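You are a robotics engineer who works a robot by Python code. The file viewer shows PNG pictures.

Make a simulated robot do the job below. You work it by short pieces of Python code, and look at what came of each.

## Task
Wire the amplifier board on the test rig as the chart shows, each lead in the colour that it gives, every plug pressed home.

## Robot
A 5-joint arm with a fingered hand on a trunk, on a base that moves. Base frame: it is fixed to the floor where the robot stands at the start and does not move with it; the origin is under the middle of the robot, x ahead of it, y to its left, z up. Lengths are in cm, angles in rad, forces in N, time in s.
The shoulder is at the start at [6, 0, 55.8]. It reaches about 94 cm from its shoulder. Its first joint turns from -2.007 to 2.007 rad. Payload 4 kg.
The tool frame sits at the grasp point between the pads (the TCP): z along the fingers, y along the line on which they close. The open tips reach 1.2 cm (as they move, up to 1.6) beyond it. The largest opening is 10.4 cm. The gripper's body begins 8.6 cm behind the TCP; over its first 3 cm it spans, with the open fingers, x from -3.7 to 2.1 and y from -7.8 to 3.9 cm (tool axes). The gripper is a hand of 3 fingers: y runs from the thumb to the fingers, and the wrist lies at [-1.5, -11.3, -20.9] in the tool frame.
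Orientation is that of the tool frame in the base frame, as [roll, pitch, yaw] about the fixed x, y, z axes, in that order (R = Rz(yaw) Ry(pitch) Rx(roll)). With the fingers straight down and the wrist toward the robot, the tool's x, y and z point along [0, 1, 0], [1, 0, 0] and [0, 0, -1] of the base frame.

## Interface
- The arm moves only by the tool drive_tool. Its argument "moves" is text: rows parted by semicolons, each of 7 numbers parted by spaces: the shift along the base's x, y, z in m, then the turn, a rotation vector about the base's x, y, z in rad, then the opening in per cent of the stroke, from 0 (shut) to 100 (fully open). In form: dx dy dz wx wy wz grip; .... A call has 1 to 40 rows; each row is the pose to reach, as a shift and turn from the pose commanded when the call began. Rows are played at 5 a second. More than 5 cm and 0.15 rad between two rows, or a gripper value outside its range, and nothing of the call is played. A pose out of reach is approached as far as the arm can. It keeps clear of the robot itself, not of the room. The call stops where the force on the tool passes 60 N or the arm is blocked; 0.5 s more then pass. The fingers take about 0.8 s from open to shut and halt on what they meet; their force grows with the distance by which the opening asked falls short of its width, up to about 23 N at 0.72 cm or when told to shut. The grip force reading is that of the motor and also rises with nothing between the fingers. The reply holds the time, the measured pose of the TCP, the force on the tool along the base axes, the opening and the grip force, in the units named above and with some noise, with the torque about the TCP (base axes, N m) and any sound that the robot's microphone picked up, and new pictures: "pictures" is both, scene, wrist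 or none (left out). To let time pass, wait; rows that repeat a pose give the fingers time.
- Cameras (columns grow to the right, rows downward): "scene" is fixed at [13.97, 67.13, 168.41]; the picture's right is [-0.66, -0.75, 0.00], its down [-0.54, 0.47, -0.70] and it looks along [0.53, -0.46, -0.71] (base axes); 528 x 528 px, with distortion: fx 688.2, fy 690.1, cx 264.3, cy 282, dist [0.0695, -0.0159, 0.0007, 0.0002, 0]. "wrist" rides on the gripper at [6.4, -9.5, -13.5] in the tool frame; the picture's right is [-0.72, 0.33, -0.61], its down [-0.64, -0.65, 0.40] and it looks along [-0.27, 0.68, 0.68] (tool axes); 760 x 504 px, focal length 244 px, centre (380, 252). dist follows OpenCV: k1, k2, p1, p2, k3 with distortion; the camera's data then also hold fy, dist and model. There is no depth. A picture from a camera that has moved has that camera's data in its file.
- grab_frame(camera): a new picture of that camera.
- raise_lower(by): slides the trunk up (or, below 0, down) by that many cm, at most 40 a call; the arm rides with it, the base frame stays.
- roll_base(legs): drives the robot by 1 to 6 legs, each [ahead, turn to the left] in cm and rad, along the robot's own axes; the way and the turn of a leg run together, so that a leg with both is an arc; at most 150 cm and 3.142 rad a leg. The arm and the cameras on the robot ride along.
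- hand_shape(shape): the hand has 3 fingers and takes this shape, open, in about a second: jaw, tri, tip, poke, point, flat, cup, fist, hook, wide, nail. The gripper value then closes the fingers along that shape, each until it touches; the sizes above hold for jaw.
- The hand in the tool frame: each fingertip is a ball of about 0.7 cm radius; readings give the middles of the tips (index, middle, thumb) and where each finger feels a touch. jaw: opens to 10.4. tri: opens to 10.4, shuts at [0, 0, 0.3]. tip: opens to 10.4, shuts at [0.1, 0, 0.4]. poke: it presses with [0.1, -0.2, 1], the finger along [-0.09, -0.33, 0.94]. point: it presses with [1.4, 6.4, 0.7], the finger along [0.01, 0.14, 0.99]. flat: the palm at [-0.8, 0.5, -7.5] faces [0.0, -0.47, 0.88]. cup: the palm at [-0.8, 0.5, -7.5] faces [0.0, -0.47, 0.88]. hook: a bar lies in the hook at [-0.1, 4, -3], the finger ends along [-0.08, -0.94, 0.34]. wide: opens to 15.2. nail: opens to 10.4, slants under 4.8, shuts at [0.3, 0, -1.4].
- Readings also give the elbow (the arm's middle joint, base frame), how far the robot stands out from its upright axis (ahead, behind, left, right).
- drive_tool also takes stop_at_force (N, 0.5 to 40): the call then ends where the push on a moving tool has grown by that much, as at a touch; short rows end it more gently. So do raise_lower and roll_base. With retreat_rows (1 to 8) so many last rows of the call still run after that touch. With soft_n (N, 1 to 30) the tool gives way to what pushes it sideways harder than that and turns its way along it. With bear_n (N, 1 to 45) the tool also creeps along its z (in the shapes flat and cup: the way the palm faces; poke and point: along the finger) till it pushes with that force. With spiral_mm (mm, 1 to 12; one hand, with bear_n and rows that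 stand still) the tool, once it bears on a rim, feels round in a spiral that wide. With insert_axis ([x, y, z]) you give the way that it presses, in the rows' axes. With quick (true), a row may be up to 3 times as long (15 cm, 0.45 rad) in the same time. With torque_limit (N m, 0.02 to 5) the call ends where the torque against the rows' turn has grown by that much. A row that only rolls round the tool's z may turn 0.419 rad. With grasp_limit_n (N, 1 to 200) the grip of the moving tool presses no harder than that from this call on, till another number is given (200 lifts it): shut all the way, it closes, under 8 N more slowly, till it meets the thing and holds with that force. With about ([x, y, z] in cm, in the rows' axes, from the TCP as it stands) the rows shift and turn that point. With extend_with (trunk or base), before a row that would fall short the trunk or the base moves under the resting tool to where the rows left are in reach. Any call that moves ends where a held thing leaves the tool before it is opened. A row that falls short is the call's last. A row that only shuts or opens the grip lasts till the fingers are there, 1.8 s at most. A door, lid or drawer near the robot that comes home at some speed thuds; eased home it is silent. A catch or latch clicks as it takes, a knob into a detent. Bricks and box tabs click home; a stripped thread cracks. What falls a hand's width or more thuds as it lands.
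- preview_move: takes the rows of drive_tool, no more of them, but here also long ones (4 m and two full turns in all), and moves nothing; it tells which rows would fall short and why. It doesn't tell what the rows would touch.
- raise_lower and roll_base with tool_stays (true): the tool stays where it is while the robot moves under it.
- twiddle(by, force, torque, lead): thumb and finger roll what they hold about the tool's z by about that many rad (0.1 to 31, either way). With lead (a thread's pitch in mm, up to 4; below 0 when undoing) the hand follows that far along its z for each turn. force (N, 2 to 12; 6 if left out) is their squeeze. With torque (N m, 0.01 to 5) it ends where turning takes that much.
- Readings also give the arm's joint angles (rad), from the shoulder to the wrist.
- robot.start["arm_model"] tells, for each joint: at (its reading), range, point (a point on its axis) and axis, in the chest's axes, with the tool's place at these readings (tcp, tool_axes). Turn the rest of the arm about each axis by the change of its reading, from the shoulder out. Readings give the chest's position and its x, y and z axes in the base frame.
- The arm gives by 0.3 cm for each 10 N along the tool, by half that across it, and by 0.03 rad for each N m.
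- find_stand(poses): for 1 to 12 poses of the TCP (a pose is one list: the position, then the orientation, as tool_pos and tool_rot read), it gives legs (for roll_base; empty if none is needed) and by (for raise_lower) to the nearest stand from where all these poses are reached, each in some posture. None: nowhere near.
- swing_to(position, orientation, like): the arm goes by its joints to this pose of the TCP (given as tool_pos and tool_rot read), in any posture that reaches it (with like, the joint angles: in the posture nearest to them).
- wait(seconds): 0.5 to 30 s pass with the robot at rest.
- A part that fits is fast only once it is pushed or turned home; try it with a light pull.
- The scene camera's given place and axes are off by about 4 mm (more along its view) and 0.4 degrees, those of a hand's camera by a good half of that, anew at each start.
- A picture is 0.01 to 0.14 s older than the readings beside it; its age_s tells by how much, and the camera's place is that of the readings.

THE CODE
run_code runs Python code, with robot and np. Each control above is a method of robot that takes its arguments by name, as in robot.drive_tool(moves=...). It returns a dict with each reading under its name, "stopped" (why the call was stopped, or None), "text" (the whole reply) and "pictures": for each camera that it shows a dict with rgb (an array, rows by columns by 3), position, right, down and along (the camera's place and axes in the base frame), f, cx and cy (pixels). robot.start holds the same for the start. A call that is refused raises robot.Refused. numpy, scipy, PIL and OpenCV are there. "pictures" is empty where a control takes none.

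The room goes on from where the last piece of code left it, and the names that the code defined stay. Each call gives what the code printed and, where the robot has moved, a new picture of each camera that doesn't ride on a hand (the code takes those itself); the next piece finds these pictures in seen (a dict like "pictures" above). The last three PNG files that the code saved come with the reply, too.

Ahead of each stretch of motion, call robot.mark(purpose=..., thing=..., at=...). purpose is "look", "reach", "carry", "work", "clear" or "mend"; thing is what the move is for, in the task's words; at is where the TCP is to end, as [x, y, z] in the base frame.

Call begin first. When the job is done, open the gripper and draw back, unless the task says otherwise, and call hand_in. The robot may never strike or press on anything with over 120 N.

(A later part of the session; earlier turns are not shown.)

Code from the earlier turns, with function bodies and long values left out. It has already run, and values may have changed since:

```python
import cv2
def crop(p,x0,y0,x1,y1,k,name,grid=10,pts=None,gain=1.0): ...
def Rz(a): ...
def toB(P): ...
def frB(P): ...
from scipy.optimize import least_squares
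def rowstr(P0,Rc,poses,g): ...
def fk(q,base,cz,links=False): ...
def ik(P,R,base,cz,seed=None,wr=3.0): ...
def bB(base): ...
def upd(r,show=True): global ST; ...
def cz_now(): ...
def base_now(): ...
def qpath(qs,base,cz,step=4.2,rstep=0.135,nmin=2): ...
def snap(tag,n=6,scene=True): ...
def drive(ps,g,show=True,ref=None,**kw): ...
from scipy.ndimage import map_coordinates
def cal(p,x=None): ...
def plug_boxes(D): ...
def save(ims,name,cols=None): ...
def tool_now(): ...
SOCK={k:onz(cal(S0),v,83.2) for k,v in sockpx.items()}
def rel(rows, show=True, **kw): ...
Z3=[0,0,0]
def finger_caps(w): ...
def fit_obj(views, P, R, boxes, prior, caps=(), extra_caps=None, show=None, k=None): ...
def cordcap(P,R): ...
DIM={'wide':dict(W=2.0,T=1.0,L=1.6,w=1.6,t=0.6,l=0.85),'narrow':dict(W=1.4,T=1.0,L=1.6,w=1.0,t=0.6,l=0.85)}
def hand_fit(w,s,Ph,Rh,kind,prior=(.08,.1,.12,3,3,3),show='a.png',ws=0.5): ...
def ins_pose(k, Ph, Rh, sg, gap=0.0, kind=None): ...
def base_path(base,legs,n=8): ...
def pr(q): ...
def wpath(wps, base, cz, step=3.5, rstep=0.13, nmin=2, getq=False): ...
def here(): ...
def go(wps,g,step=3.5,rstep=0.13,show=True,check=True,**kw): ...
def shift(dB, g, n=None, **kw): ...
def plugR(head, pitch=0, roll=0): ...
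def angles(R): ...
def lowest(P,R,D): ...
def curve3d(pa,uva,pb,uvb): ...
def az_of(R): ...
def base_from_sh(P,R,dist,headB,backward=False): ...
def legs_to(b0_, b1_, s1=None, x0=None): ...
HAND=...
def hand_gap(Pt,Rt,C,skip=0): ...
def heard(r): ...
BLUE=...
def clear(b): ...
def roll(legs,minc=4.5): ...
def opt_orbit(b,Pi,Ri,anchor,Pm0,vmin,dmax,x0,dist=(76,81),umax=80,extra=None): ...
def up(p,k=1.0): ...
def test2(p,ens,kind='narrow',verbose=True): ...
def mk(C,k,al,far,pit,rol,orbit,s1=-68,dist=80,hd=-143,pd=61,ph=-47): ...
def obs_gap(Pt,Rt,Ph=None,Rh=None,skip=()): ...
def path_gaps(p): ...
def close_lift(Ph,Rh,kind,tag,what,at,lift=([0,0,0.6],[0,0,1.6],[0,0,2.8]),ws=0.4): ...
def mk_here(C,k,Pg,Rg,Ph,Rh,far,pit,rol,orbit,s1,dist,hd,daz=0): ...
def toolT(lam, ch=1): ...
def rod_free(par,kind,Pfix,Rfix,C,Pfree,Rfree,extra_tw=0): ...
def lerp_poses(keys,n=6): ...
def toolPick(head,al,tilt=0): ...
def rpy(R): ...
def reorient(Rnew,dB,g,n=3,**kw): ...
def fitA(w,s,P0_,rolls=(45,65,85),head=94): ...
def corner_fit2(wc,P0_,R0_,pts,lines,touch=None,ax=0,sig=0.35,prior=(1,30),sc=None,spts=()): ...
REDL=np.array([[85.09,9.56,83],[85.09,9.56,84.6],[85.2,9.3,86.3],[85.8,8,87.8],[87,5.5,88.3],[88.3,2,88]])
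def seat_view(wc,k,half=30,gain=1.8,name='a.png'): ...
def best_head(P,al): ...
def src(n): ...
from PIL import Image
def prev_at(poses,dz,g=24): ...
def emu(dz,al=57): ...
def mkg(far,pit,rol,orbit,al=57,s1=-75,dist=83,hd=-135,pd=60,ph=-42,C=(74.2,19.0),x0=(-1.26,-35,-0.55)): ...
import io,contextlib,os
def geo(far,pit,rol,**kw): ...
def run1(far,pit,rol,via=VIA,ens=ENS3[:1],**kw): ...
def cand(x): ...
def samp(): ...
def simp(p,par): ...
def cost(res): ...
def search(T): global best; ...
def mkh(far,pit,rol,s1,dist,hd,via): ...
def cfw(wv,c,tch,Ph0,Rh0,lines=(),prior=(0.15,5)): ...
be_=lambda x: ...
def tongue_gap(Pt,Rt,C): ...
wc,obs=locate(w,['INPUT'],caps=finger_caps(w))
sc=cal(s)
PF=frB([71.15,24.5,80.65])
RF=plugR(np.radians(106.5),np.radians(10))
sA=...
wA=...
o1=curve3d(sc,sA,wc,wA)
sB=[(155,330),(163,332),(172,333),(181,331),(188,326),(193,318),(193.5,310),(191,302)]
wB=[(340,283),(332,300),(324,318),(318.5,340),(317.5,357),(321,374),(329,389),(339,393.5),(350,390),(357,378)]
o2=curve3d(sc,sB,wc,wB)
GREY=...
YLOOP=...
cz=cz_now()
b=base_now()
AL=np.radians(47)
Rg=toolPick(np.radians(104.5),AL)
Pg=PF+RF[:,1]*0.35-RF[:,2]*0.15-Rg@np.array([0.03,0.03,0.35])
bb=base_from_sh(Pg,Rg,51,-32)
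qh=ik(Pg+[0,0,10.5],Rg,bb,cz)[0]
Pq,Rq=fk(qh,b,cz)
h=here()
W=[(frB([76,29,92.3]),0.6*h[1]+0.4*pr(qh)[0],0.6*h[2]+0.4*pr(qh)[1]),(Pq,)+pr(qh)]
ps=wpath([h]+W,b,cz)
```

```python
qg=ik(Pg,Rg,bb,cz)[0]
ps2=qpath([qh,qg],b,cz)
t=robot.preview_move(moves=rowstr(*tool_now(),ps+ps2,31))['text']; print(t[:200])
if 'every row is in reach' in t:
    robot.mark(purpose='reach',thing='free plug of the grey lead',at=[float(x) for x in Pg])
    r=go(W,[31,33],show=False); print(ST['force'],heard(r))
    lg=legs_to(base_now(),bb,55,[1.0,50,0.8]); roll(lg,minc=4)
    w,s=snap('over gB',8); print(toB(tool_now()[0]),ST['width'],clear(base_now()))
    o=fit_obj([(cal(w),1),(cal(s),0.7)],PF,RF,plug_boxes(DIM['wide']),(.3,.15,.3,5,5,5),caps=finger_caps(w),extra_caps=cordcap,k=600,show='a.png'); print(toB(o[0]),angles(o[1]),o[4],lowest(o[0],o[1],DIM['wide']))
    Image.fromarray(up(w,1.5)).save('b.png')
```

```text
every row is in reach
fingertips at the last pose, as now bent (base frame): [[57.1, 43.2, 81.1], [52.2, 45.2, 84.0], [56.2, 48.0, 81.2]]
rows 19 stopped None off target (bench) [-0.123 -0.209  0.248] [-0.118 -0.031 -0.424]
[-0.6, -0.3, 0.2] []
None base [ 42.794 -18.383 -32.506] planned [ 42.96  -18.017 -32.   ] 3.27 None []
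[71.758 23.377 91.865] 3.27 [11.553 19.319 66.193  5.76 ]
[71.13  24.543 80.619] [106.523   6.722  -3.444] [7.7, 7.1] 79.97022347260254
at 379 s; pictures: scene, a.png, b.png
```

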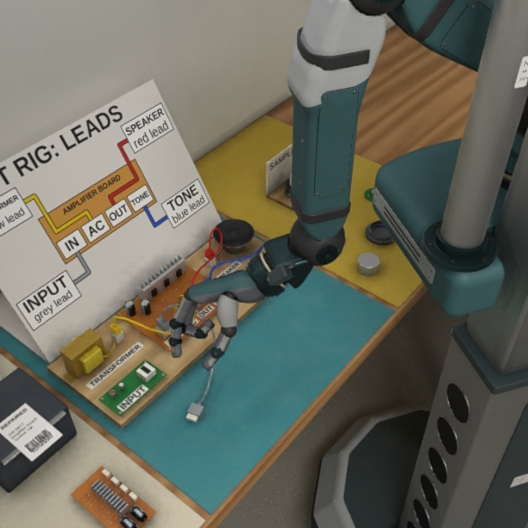

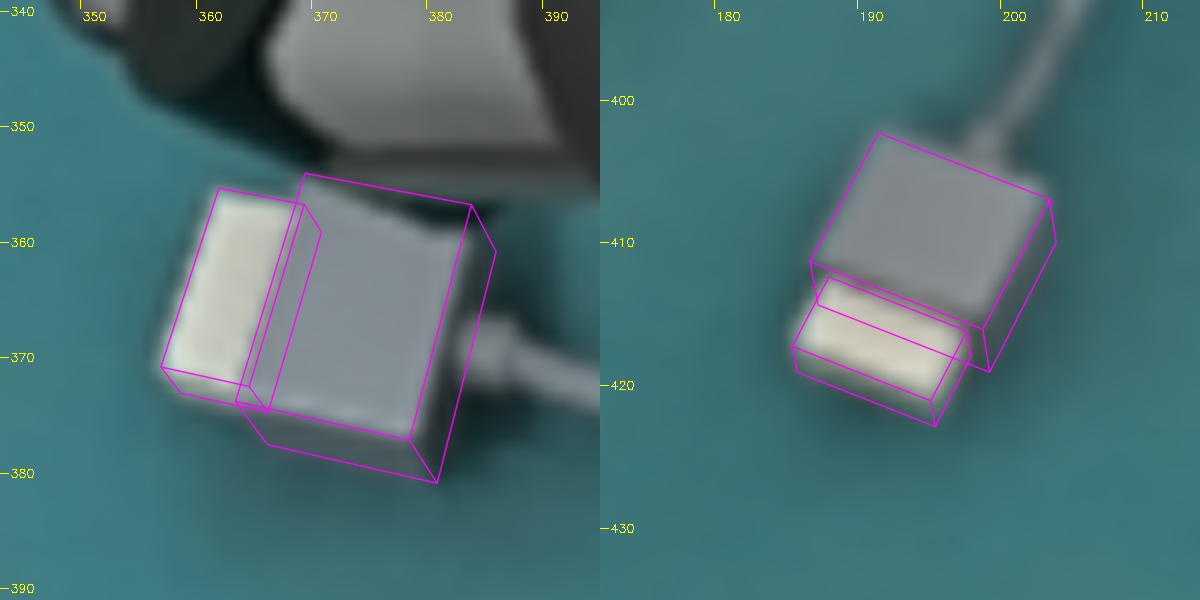

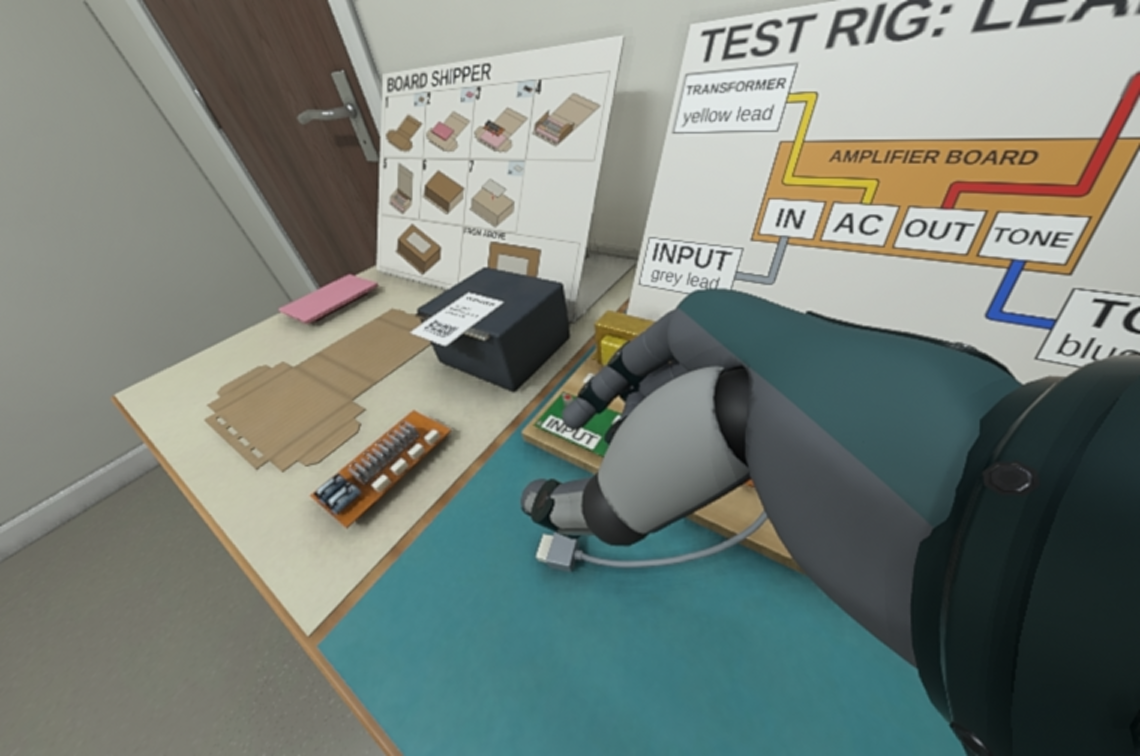

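```python
b=base_now(); cz=cz_now(); PF=frB([71.13,24.53,80.63]); RF=plugR(np.radians(106.5),np.radians(8.5))
AL=np.radians(48); hh=best_head(Pg,AL); Rg=toolPick(hh,AL); Pg=PF+RF[:,1]*0.38-RF[:,2]*0.15-Rg@np.array([0.0,0.0,0.35]); print(np.degrees(hh),toB(Pg))
qg=ik(Pg,Rg,b,cz)[0]
W=[(Pg+[0,0,4.5],)+pr(qg),(Pg+[0,0,1.3],)+pr(qg)]
r=go(W,[33,32],step=2.8,show=False)
w,s=snap('hover gB',8)
o=fit_obj([(cal(w),1),(cal(s),0.7)],PF,RF,plug_boxes(DIM['wide']),(.2,.08,.2,3,3,2),caps=finger_caps(w),extra_caps=cordcap,k=600,show='b.png'); print(toB(o[0]),angles(o[1]),o[4])
dxy=o[0]-PF; dxy[2]=0; Pg=Pg+dxy; d=toB(Pg-tool_now()[0]); print(d)
r=shift(np.array([[d[0],d[1],d[2]+x] for x in (0.7,0.35,0.15,0.0,-0.1,-0.1)]),32,show=False,stop_at_force=2.5); print(r['stopped'],toB(tool_now()[0]),ST['force'],ST.get('touch'),ST['width'])
w,s=snap('low gB',8); P,R=tool_now()
o=fit_obj([(cal(w),1),(cal(s),0.7)],o[0],o[1],plug_boxes(DIM['wide']),(.15,.08,.15,3,3,2),caps=finger_caps(w),extra_caps=cordcap,k=600,show='a.png'); P_,R_=o[0],o[1]; print(toB(P_),angles(R_),o[4])
for t in (ST['fingertips'][0],ST['fingertips'][2]): print('tip',(R_.T@(P+R@np.array(t)-P_)).round(2), toB(P+R@np.array(t)))
```

```text
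104.08960461606566 [71.22  24.189 81.262]
rows 4 stopped None off target (bench) [ 0.08  -0.114 -0.112] [-0.022 -0.166  0.04 ]
[71.138 24.509 80.489] [107.185   4.377   0.172] [6.3, 8.7]
[-0.072  0.093 -1.188]
None [71.2   24.198 81.361] [-0.1, 0.2, -0.2] None 3.27
[71.164 24.523 80.518] [107.513   3.932  -0.31 ] [7.0, 8.8]
tip [-2.35  0.5  -0.21] [73.458 25.06  81.044]
tip [2.56 0.68 0.03] [68.695 23.825 81.181]
at 382 s; pictures: scene, b.png, a.png
```

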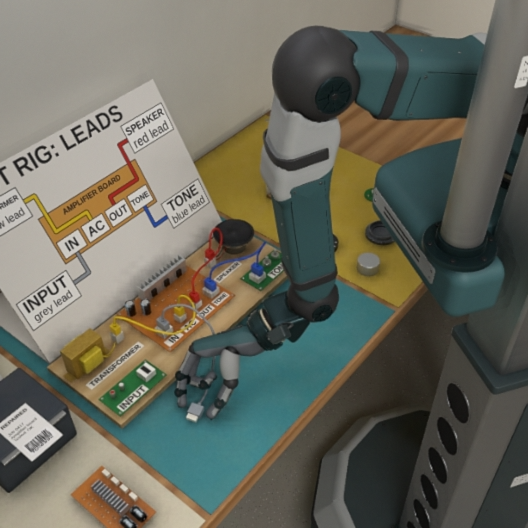

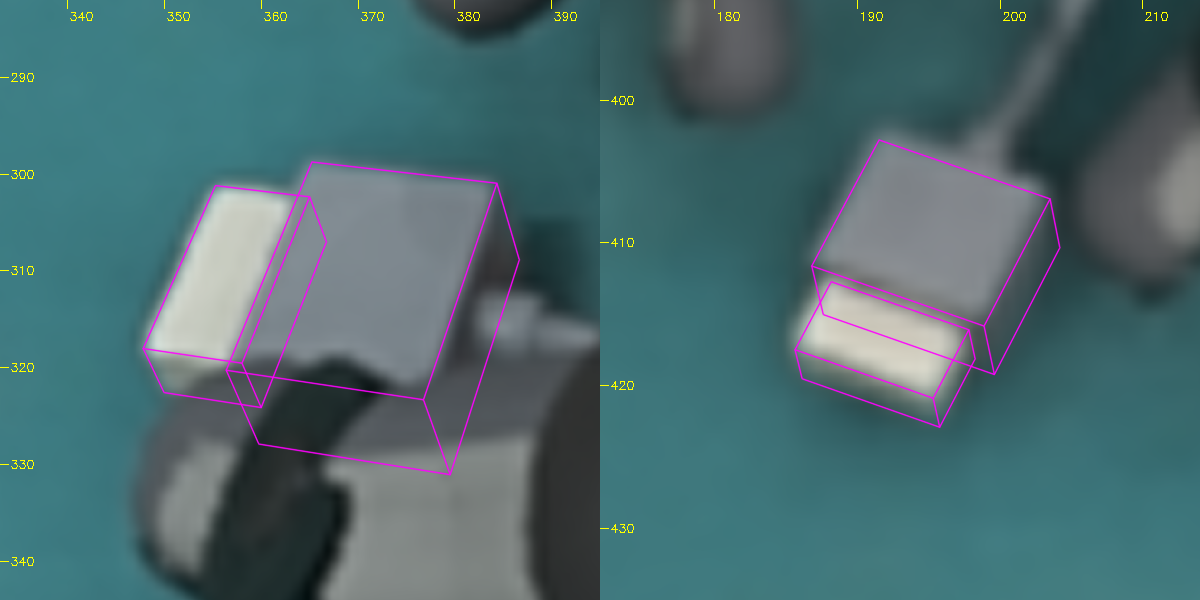

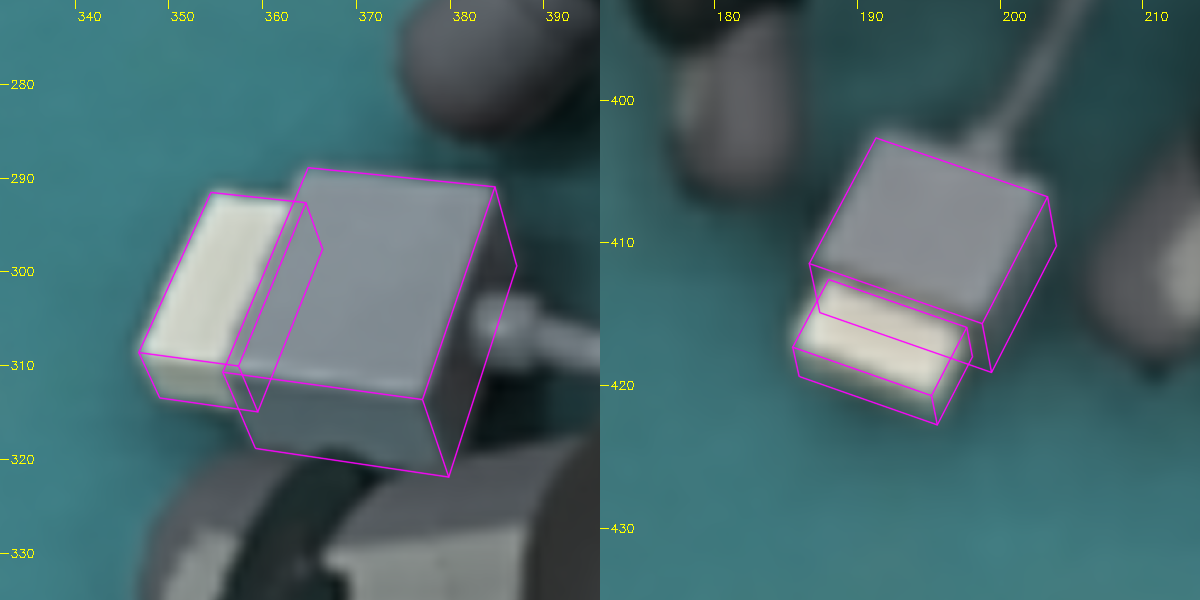

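```python
P,R=tool_now(); AL=np.radians(52); Rn=toolPick(best_head(P,AL),AL)
Pg=P_+R_[:,1]*0.5-R_[:,2]*0.17-Rn@np.array([0.0,0.05,0.35]); d=toB(Pg-P); d[2]=-0.08; print(d, hand_gap(P+frB(d)-[0,0,0.25],Rn,GREY[1:]))
r=reorient(Rn,d,28,n=3,stop_at_force=3); print(r['stopped'],toB(tool_now()[0]),ST['force'],ST.get('touch'),ST['width'])
r=rel([(Z3,Z3,0)],show=False,grasp_limit_n=1.5); print(ST['width'],ST['gripper_force'],ST.get('touch'),ST['force'],toB(tool_now()[0]))
r=rel([(np.array([0,0,-z]),Z3,0) for z in (0.1,0.2,0.28,0.35,0.35)],show=False,stop_at_force=6.5)
print(r['stopped'],toB(tool_now()[0]),ST['width'],ST['gripper_force'],ST['force'],ST.get('touch'),ST['fingertips'])
P,R=tool_now()
w,s=snap('slid gB',8)
o=fit_obj([(cal(w),1),(cal(s),0.7)],P_,R_,plug_boxes(DIM['wide']),(.2,.1,.2,4,5,4),caps=finger_caps(w),extra_caps=cordcap,k=600,show='a.png')
P_,R_=o[0],o[1]; print(toB(P_),angles(R_),o[3],o[4])
for t in (ST['fingertips'][0],ST['fingertips'][2]): print('tip',(R_.T@(P+R@np.array(t)-P_)).round(2), toB(P+R@np.array(t)))
```

```text
[ 0.013 -0.085 -0.08 ] (np.float64(0.2), 5)
turn [ 3.956  0.989 -1.812] left [-0.008 -0.021 -0.04 ]
None [71.194 24.113 81.277] [-0.1, -0.1, -0.6] None 2.7
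1.75 1.7 [[0.03, 1.13, 0.44], None, [-0.07, -0.8, 0.33]] [1.3, 0.5, -0.1] [71.205 24.117 81.274]
None [71.135 23.974 81.087] 1.56 1.2 [0.0, -2.2, 4.8] [[-0.23, 1.29, 0.57], None, [-0.28, -1.31, 0.86]] [[0.0, 1.59, 0.35], [-0.8, -0.39, -4.88], [0.1, -1.5, 0.26]]
[71.081 24.483 80.46 ] [102.546  -0.116  -1.225] [0.018 0.018 0.01  0.537 0.676 0.734] [6.7, 10.2]
tip [-1.54  0.38 -0.24] [72.63  24.582 80.872]
tip [ 1.54  0.58 -0.23] [69.613 23.916 81.006]
at 385 s; pictures: scene, a.png
```

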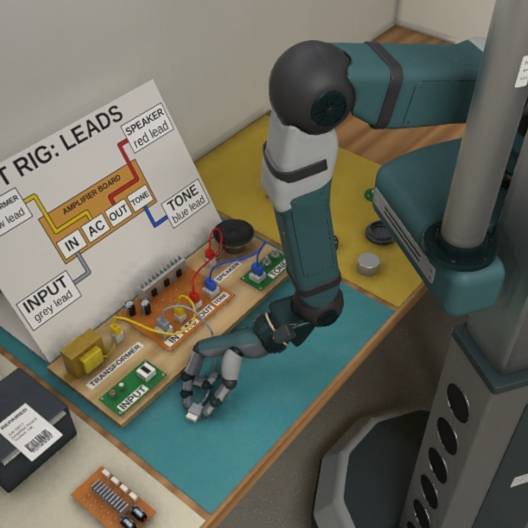

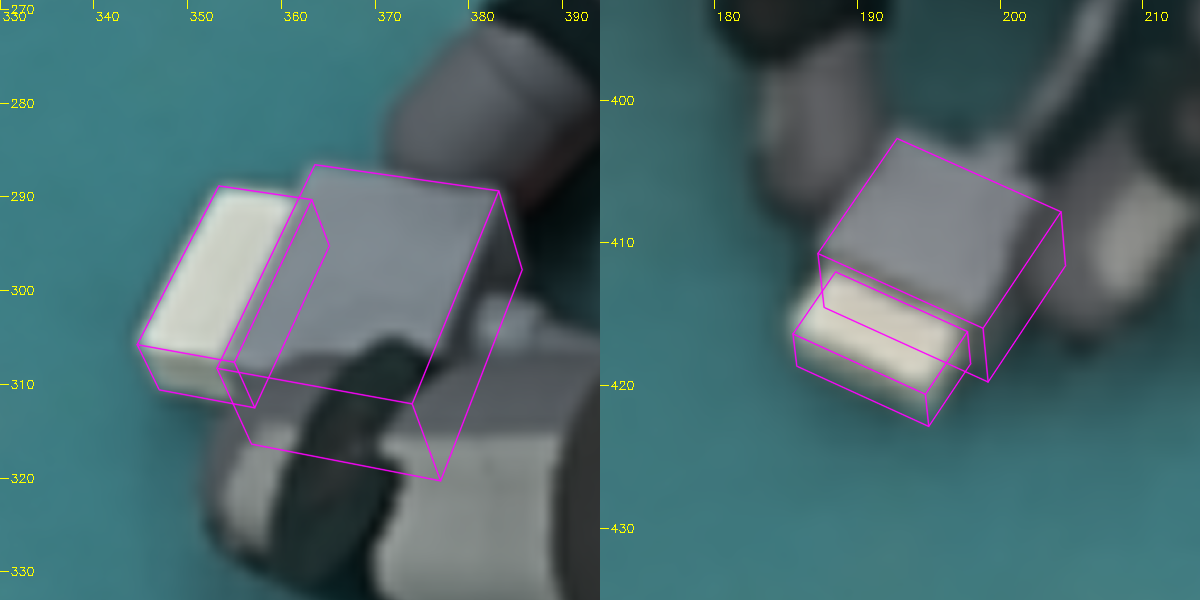

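```python
P,R=tool_now(); Ph,Rh=R.T@(P_+[0,0,0.03]-P),R.T@R_; PF2,RF2=P_,R_
r=rel([(Z3,Z3,0),(Z3,Z3,0)],show=False,grasp_limit_n=10); print(ST['width'],ST['gripper_force'],ST.get('touch'),ST['force'])
robot.mark(purpose='carry',thing='grey lead, second plug, to the INPUT socket',at=[float(x) for x in SOCK['INPUT']+[0,0,1.0]])
shift([[0,0,0.6],[0.1,0.15,1.6],[0.4,0.5,2.8]],0,show=False); print(ST['stopped'],ST['width'],ST['gripper_force'],ST.get('touch'),ST['fingertips'])
w,s=snap('lift gB',8)
Ph,Rh=hand_fit(w,s,Ph,Rh,'wide',prior=(.1,.15,.15,5,4,4),ws=0.4)
for t in (ST['fingertips'][0],ST['fingertips'][2],ST['touch'][0],ST['touch'][2]): print((Rh.T@(np.array(t)-Ph)).round(2))
Pi,Ri=ins_pose('INPUT',Ph,Rh,1); print(toB(Pi),az_of(Ri), angles(tool_now()[1]@Rh))
crop(w,340,280,394,322,20,'b.png',grid=2,gain=1.2)
```

```text
1.37 9.8 [[0.0, 1.17, 0.47], None, [-0.01, -1.08, 0.5]] [0.1, -2.0, 4.9]
None 1.29 10.0 [[0.05, 1.15, 0.41], None, [-0.09, -0.82, 0.33]] [[-0.05, 1.6, 0.37], [-0.84, -0.37, -5.75], [0.05, -1.36, 0.37]]
moved in hand [-0.073 -0.158 -0.001  2.179  0.981  0.178] sd [0.023 0.028 0.015 0.495 0.775 1.024] [6.5, 12.0]
[-1.47  0.45 -0.3 ]
[ 1.48  0.59 -0.17]
[-1.03  0.52 -0.19]
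[ 0.95  0.49 -0.3 ]
[80.975 25.706 85.156] (np.float64(-38.24675278511774), np.float64(39.44331630583048)) [103.539   2.304  -1.039]
at 387 s; pictures: scene, a.png, b.png
```

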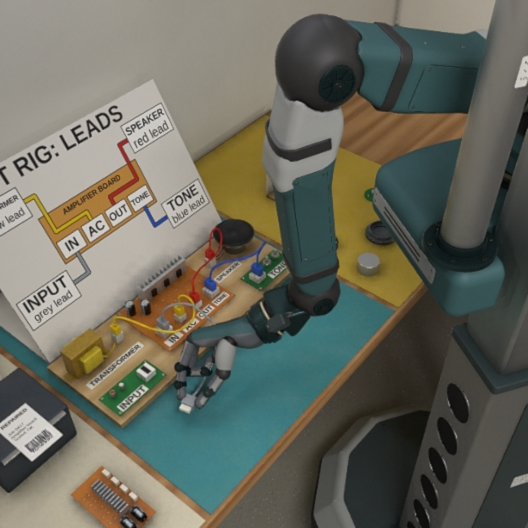

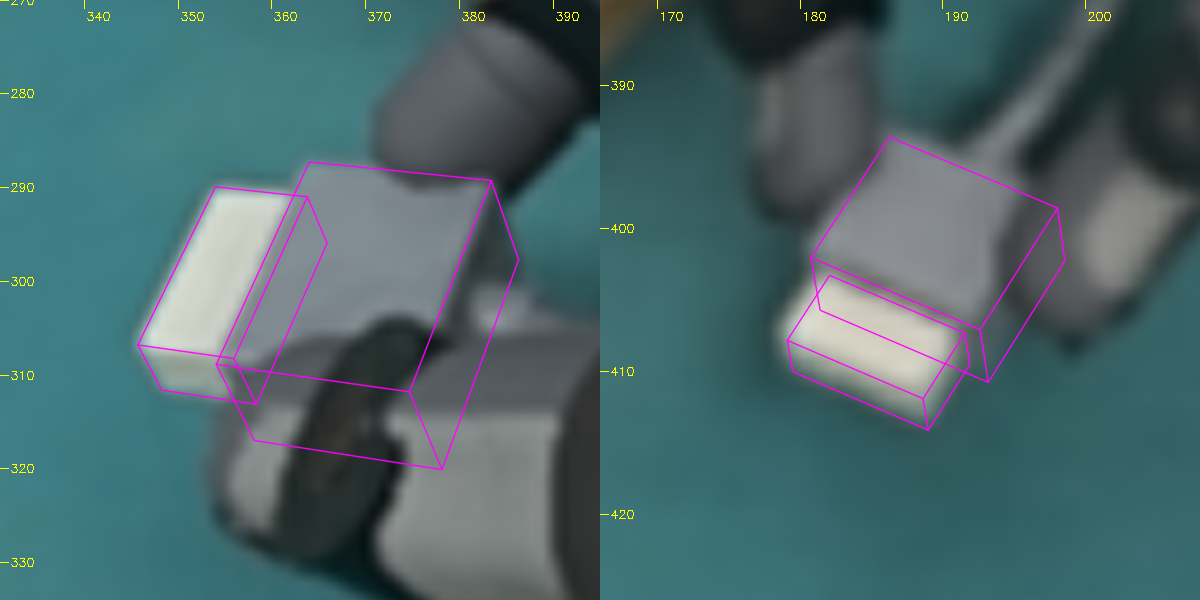

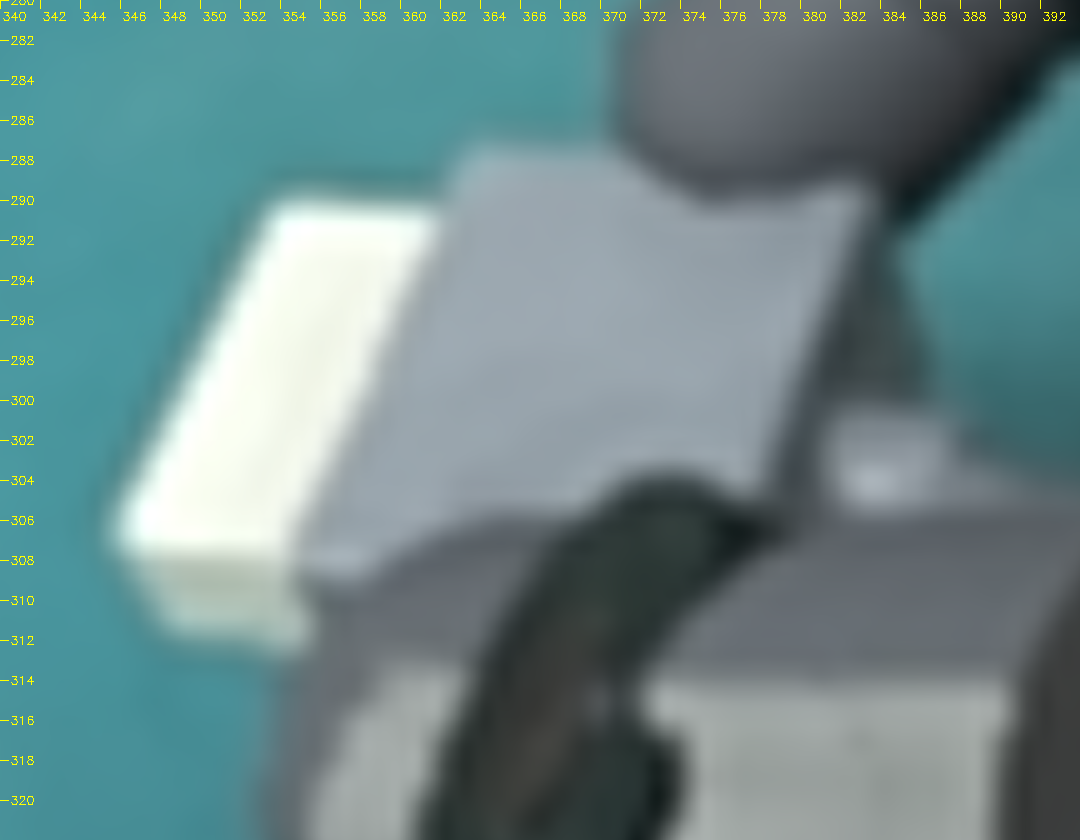

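```python
w0=w
r=upd(robot.wait(seconds=3),False); print(ST['width'],ST['gripper_force'],ST.get('touch'),ST['fingertips'])
w,s=snap('lift gB2',12)
def shift_est(a,b_,x0,y0,x1,y1):
    A=cv2.cvtColor(a['rgb'].astype(np.float32),cv2.COLOR_RGB2GRAY); B=cv2.cvtColor(b_['rgb'].astype(np.float32),cv2.COLOR_RGB2GRAY)
    Y,X=np.mgrid[y0:y1,x0:x1]; ref=A[y0:y1,x0:x1]
    f=lambda p:(map_coordinates(B,[Y+p[1],X+p[0]],order=3)*p[2]+p[3]-ref).ravel()
    return least_squares(f,[0,0,1,0],diff_step=None,x_scale=[1,1,.1,10]).x[:2].round(2)
print('tongue',shift_est(w0,w,343,286,361,310),'back',shift_est(w0,w,378,290,389,303),'thumb',shift_est(w0,w,364,301,380,322),'index',shift_est(w0,w,368,275,390,287))
save([crop(x,340,280,394,322,14,None,grid=2*2,gain=1.2) for x in (w0,w)],'a.png',cols=2)
```

```text
1.25 10.1 [[0.02, 1.11, 0.39], None, [0.01, -0.99, 0.3]] [[-0.05, 1.6, 0.37], [-0.84, -0.37, -5.75], [0.05, -1.36, 0.37]]
tongue [-0.08 -0.1 ] back [-0.05 -0.1 ] thumb [-0.15 -0.43] index [-0.    0.01]
at 390 s; pictures: scene, a.png
```

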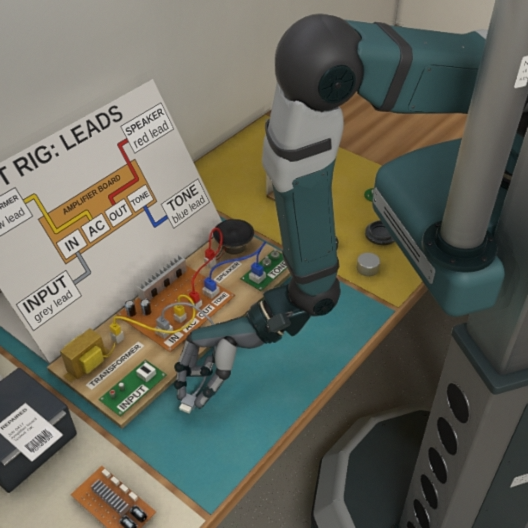

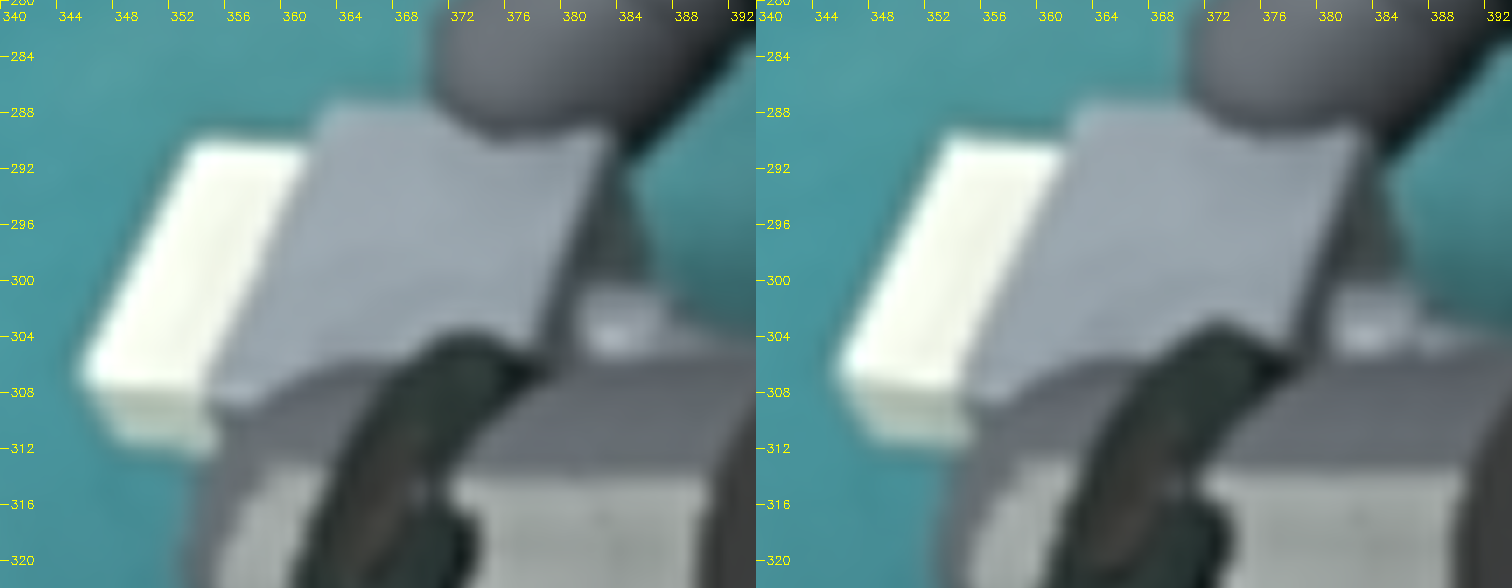

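```python
P,R=tool_now(); b=base_now(); cz=cz_now(); AL=np.radians(64); Qt=np.array([0.0,0.1,0.37])
Q0=P+R@Qt; Q1=Q0.copy(); Q1[2]=81.16; Q1=Q1+frB([0.2,0,0])
Rn=toolPick(best_head(Q1,AL),AL); Pn_=Q1-Rn@Qt; qn=ik(Pn_,Rn,b,cz)[0]; print(np.degrees(best_head(Q1,AL)),toB(Pn_),qn.round(2))
print({i:round(float(min((Pn_-[0,0,0.3]+Rn@np.array(x))[2] for x in (a,b_))-r_),2) for i,(a,b_,r_) in enumerate(HAND)},hand_gap(Pn_,Rn,GREY[1:]),hand_gap(Pn_,Rn,YLOOP))
ps=wpath([here(),(Pn_,)+pr(qn),(Pn_-[0,0,0.35],)+pr(qn)],b,cz,1.0,0.06); print(robot.preview_move(moves=rowstr(P,R,ps,0))['text'][:120])
```

```text
98.6579975344644 [71.779 24.439 81.322] [-1.59  1.34  2.03 -1.44  1.28]
{0: 80.19, 1: 82.32, 2: 80.08, 3: 81.39, 4: 80.87, 5: 80.82, 6: 80.72, 7: 81.79, 8: 81.35, 9: 91.87, 10: 87.32} (np.float64(-1.0), 7) (np.float64(2.9), 7)
every row is in reach
fingertips at the last pose, as now bent (base frame): [[67.9, 37.2, 80.9], [68.0, 30.9, 82.8], [6
at 390 s; pictures: scene
```

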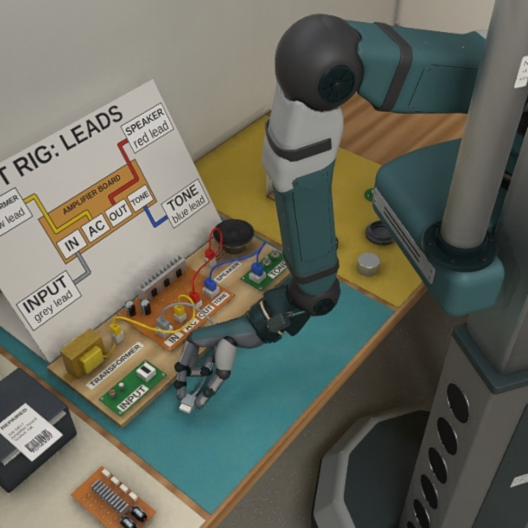

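```python
robot.mark(purpose='mend',thing='pinch on the free grey plug (too high on its edge)',at=[float(x) for x in Pn_-[0,0,0.35]])
ref=tool_now(); ps=wpath([here(),(Pn_,)+pr(qn)],b,cz,0.8,0.06)
r=drive(ps+ps[-1:],0,show=False,ref=ref,stop_at_force=4); print(r['stopped'],toB(tool_now()[0]),ST['width'],ST['force'],ST.get('touch'))
r=rel([(Z3,Z3,0)],show=False,grasp_limit_n=1.5); print(ST['width'],ST['gripper_force'],ST.get('touch'),ST['force'],toB(tool_now()[0]))
r=rel([(np.array([0,0,-z]),Z3,0) for z in (0.1,0.2,0.3,0.38,0.45,0.52,0.58,0.58)],show=False,stop_at_force=7)
print(r['stopped'],toB(tool_now()[0]),ST['width'],ST['gripper_force'],ST['force'],ST.get('touch'),ST['fingertips'])
P,R=tool_now()
w,s=snap('slid gB2',8)
Pe=P+R@Ph; Pe[2]=80.5
o=fit_obj([(cal(w),1),(cal(s),0.7)],Pe,plugR(np.radians(100)),plug_boxes(DIM['wide']),(.25,.1,.25,4,5,4),caps=finger_caps(w),extra_caps=cordcap,k=600,show='a.png')
P_,R_=o[0],o[1]; print(toB(P_),angles(R_),o[3],o[4])
for t in (ST['fingertips'][0],ST['fingertips'][2]): print('tip',(R_.T@(P+R@np.array(t)-P_)).round(2), toB(P+R@np.array(t)))
```

```text
None [71.808 24.488 81.191] 1.22 [0.1, 0.8, -0.9] [[0.02, 1.13, 0.42], None, [0.17, -0.94, 0.29]]
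1.32 2.9 [[-0.01, 1.15, 0.4], None, [-0.04, -0.87, 0.41]] [0.9, 0.9, 0.0] [71.824 24.468 81.19 ]
None [71.889 24.618 80.859] 1.53 1.7 [-1.0, 0.1, 3.6] [[-0.23, 1.25, 0.68], None, [0.01, -1.16, 0.49]] [[-0.05, 1.6, 0.37], [-0.87, -0.5, -5.06], [0.1, -1.64, 0.27]]
[71.797 25.183 80.361] [99.39  -0.466 -1.648] [0.021 0.013 0.01  0.396 0.798 0.877] [6.6, 8.2]
tip [-1.61  0.24 -0.29] [73.427 25.159 80.648]
tip [ 1.62  0.52 -0.25] [70.225 24.663 80.836]
at 394 s; pictures: scene, a.png
```

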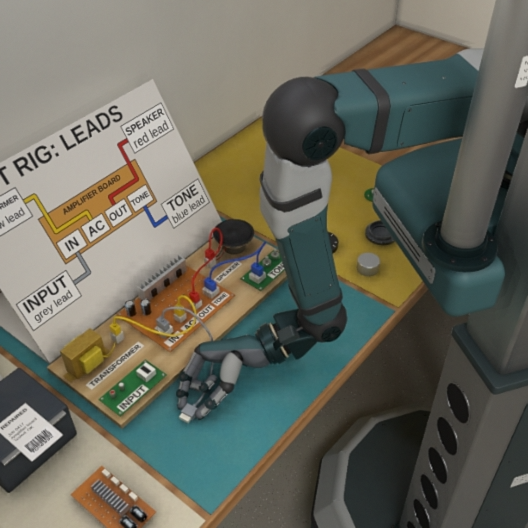

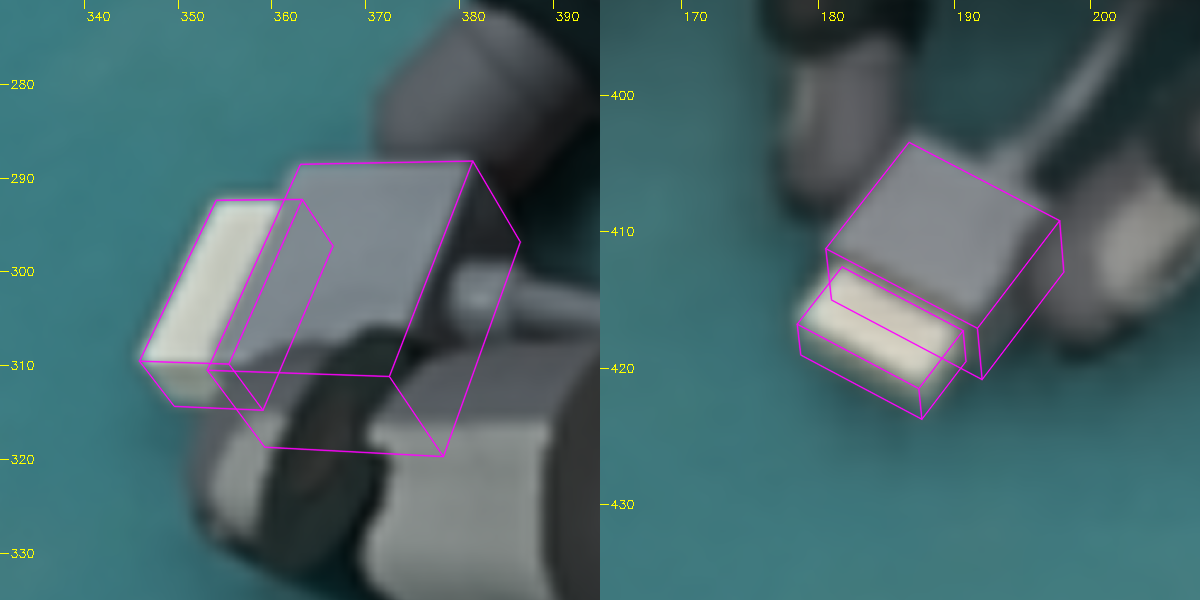

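```python
r=rel([(np.array([0,0,-z]),Z3,0) for z in (0.08,0.15,0.15)],show=False,stop_at_force=5)
print(r['stopped'],toB(tool_now()[0]),ST['width'],ST['gripper_force'],ST['force'],ST.get('touch'))
P,R=tool_now(); Ph,Rh=R.T@(P_-P),R.T@R_; PF3,RF3=P_,R_
r=rel([(Z3,Z3,0),(Z3,Z3,0)],show=False,grasp_limit_n=10); print(ST['width'],ST['gripper_force'],ST.get('touch'),ST['force'])
robot.mark(purpose='carry',thing='grey lead, second plug, to the INPUT socket',at=[float(x) for x in SOCK['INPUT']+[0,0,1.0]])
shift([[0,0,0.6],[0.1,0.15,1.7],[0.4,0.5,3.0]],0,show=False); print(ST['stopped'],ST['width'],ST['gripper_force'],ST.get('touch'),ST['fingertips'])
w,s=snap('lift gB3',12)
Ph,Rh=hand_fit(w,s,Ph,Rh,'wide',prior=(.1,.15,.15,5,4,4),ws=0.4)
for t in (ST['fingertips'][0],ST['fingertips'][2],ST['touch'][0],ST['touch'][2]): print((Rh.T@(np.array(t)-Ph)).round(2))
Pi,Ri=ins_pose('INPUT',Ph,Rh,1); print(toB(Pi),az_of(Ri), angles(tool_now()[1]@Rh))
crop(w,340,280,394,322,20,'b.png',grid=2,gain=1.2)
```

```text
stopped in row 3: the force on the tool changed by as much as was asked; the commanded pose now lies on the row's line, as far along as the tool got [71.838 24.66  80.929] 1.58 1.4 [-0.2, 0.2, 2.4] [[-0.09, 1.21, 0.58], None, [0.15, -1.0, 0.42]]
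1.25 9.9 [[0.02, 1.08, 0.39], None, [0.09, -1.03, 0.33]] [-0.2, -0.7, 1.8]
None 1.31 9.6 [[-0.04, 1.08, 0.36], None, [0.05, -0.89, 0.35]] [[0.01, 1.5, 0.36], [-0.75, -0.37, -5.76], [-0.05, -1.45, 0.3]]
moved in hand [ 0.008  0.048  0.038 -0.463  0.627 -1.161] sd [0.025 0.023 0.018 0.378 0.873 0.94 ] [6.7, 9.9]
[-1.48  0.31 -0.27]
[ 1.47  0.42 -0.27]
[-1.06  0.28 -0.28]
[ 0.9   0.46 -0.19]
[81.087 25.498 85.177] (np.float64(-32.47438427473089), np.float64(44.293937451436356)) [99.993 -0.943 -2.765]
at 397 s; pictures: scene, a.png, b.png
```

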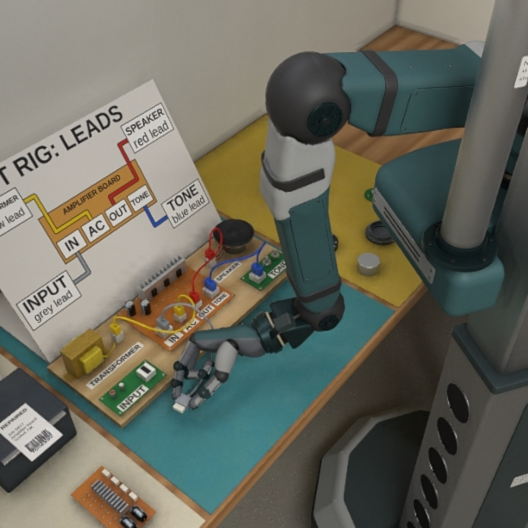

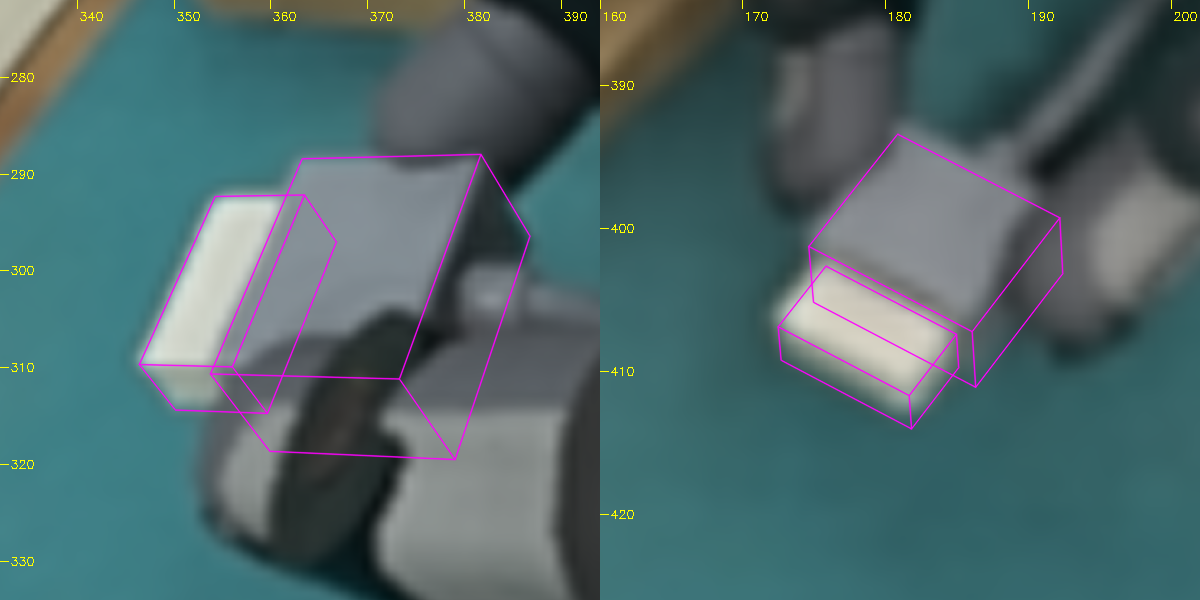

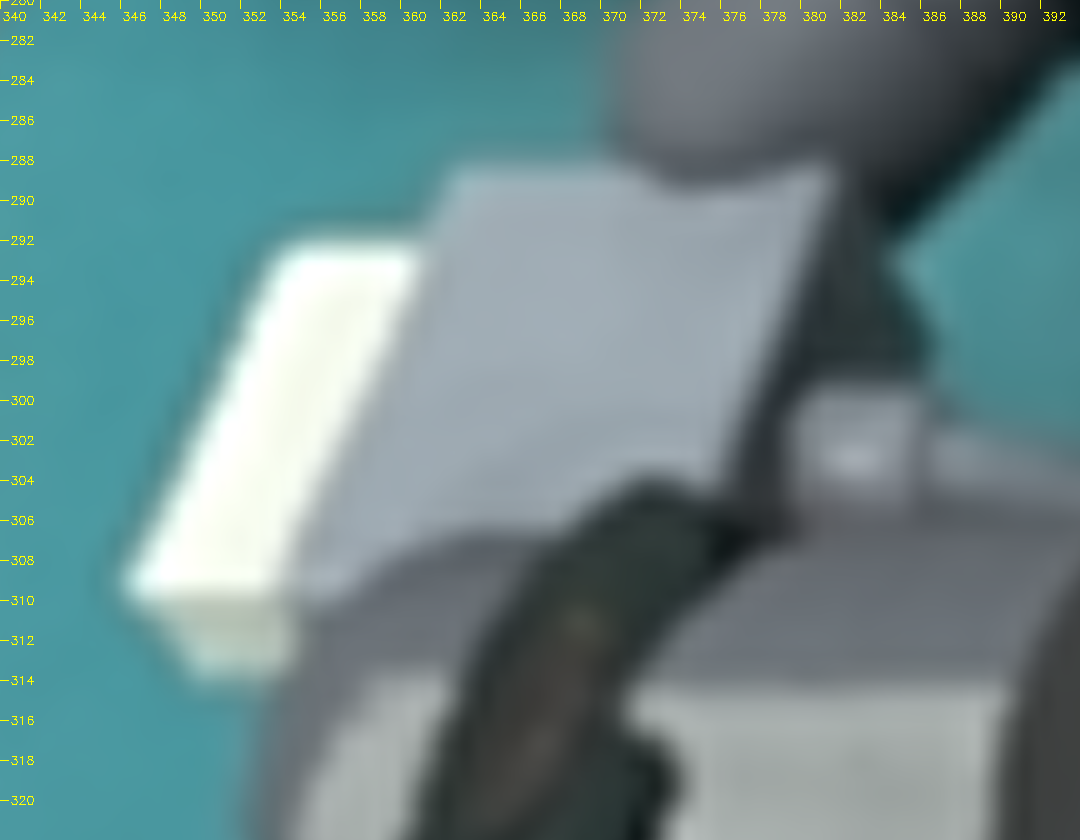

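```python
w0=w
r=upd(robot.wait(seconds=3),False); print(ST['width'],ST['gripper_force'],ST.get('touch'),ST['fingertips'])
w,s=snap('lift gB4',12)
print('tongue',shift_est(w0,w,343,286,361,310),'back',shift_est(w0,w,378,290,389,303),'thumb',shift_est(w0,w,364,301,380,322),'index',shift_est(w0,w,368,275,390,287))
```

```text
1.31 9.3 [[0.04, 1.09, 0.34], None, [-0.02, -0.94, 0.3]] [[0.01, 1.5, 0.36], [-0.75, -0.37, -5.76], [-0.05, -1.45, 0.3]]
tongue [-0.   -0.01] back [0. 0.] thumb [ 0. -0.] index [ 0.01 -0.06]
at 400 s; pictures: scene
```

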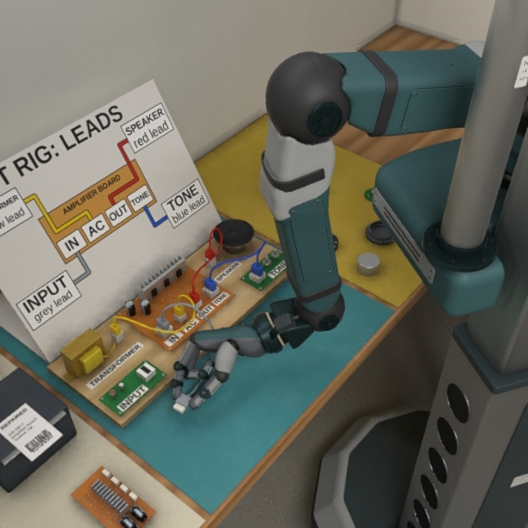

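```python
b=base_now(); cz=cz_now(); Pi,Ri=ins_pose('INPUT',Ph,Rh,1); Ri2=Rz(np.radians(-1.5))@Ri
prI=pr(ik(Pi,Ri,base_from_sh(Pi,Ri,72,-125),cz)[0]); print(prI)
for dist in (64,68,72,76): print(dist,[(hd,clear(base_from_sh(Pi,Ri2,dist,hd)).round(1).tolist()) for hd in (-115,-130)])
anchor=toB(SOCK['IN'])[:2]
with contextlib.redirect_stdout(io.StringIO()) as f:
    legs,Pm=opt_orbit(b,Pi,Ri2,anchor,np.array([80,29.]),24,15.5,[-40,-0.7,-50,-0.85],dist=(64,80),umax=83)
print([l for l in f.getvalue().split('\n') if '!!' not in l])
```

```text
(np.float64(2.344026239300841), np.float64(-0.6702185856620317))
64 [(-115, [5.4, 111.1, 3.5, 90.7]), (-130, [2.3, 106.7, 2.8, 88.1])]
68 [(-115, [8.7, 113.3, 5.7, 93.4]), (-130, [5.6, 108.9, 4.8, 90.4])]
72 [(-115, [12.1, 115.5, 8.2, 96.2]), (-130, [9.0, 111.1, 7.2, 92.7])]
76 [(-115, [15.4, 117.8, 10.9, 99.0]), (-130, [12.3, 113.4, 9.8, 95.1])]
['cost 12.2 [[-30.42, -0.602], [-67.582, -0.967]] Pm [80.8 31.3] end [  28.88    69.133 -122.384] clear [ 8.751 19.201  6.464  5.623] q (array([-1.543,  1.087,  1.513, -0.256, -0.67 ]), np.float64(3.663857963457207e-08), array([-0.002,  0.001, -0.002]))', '    [[80.8, 31.3], [81.6, 30.0], [82.2, 28.6], [82.7, 27.1], [82.9, 25.5], [83.0, 24.0], [81.6, 25.1], [80.5, 26.4], [79.6, 27.9], [79.0, 29.6], [78.8, 31.4]]', '']
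at 400 s; pictures: none, as the robot has not moved
```

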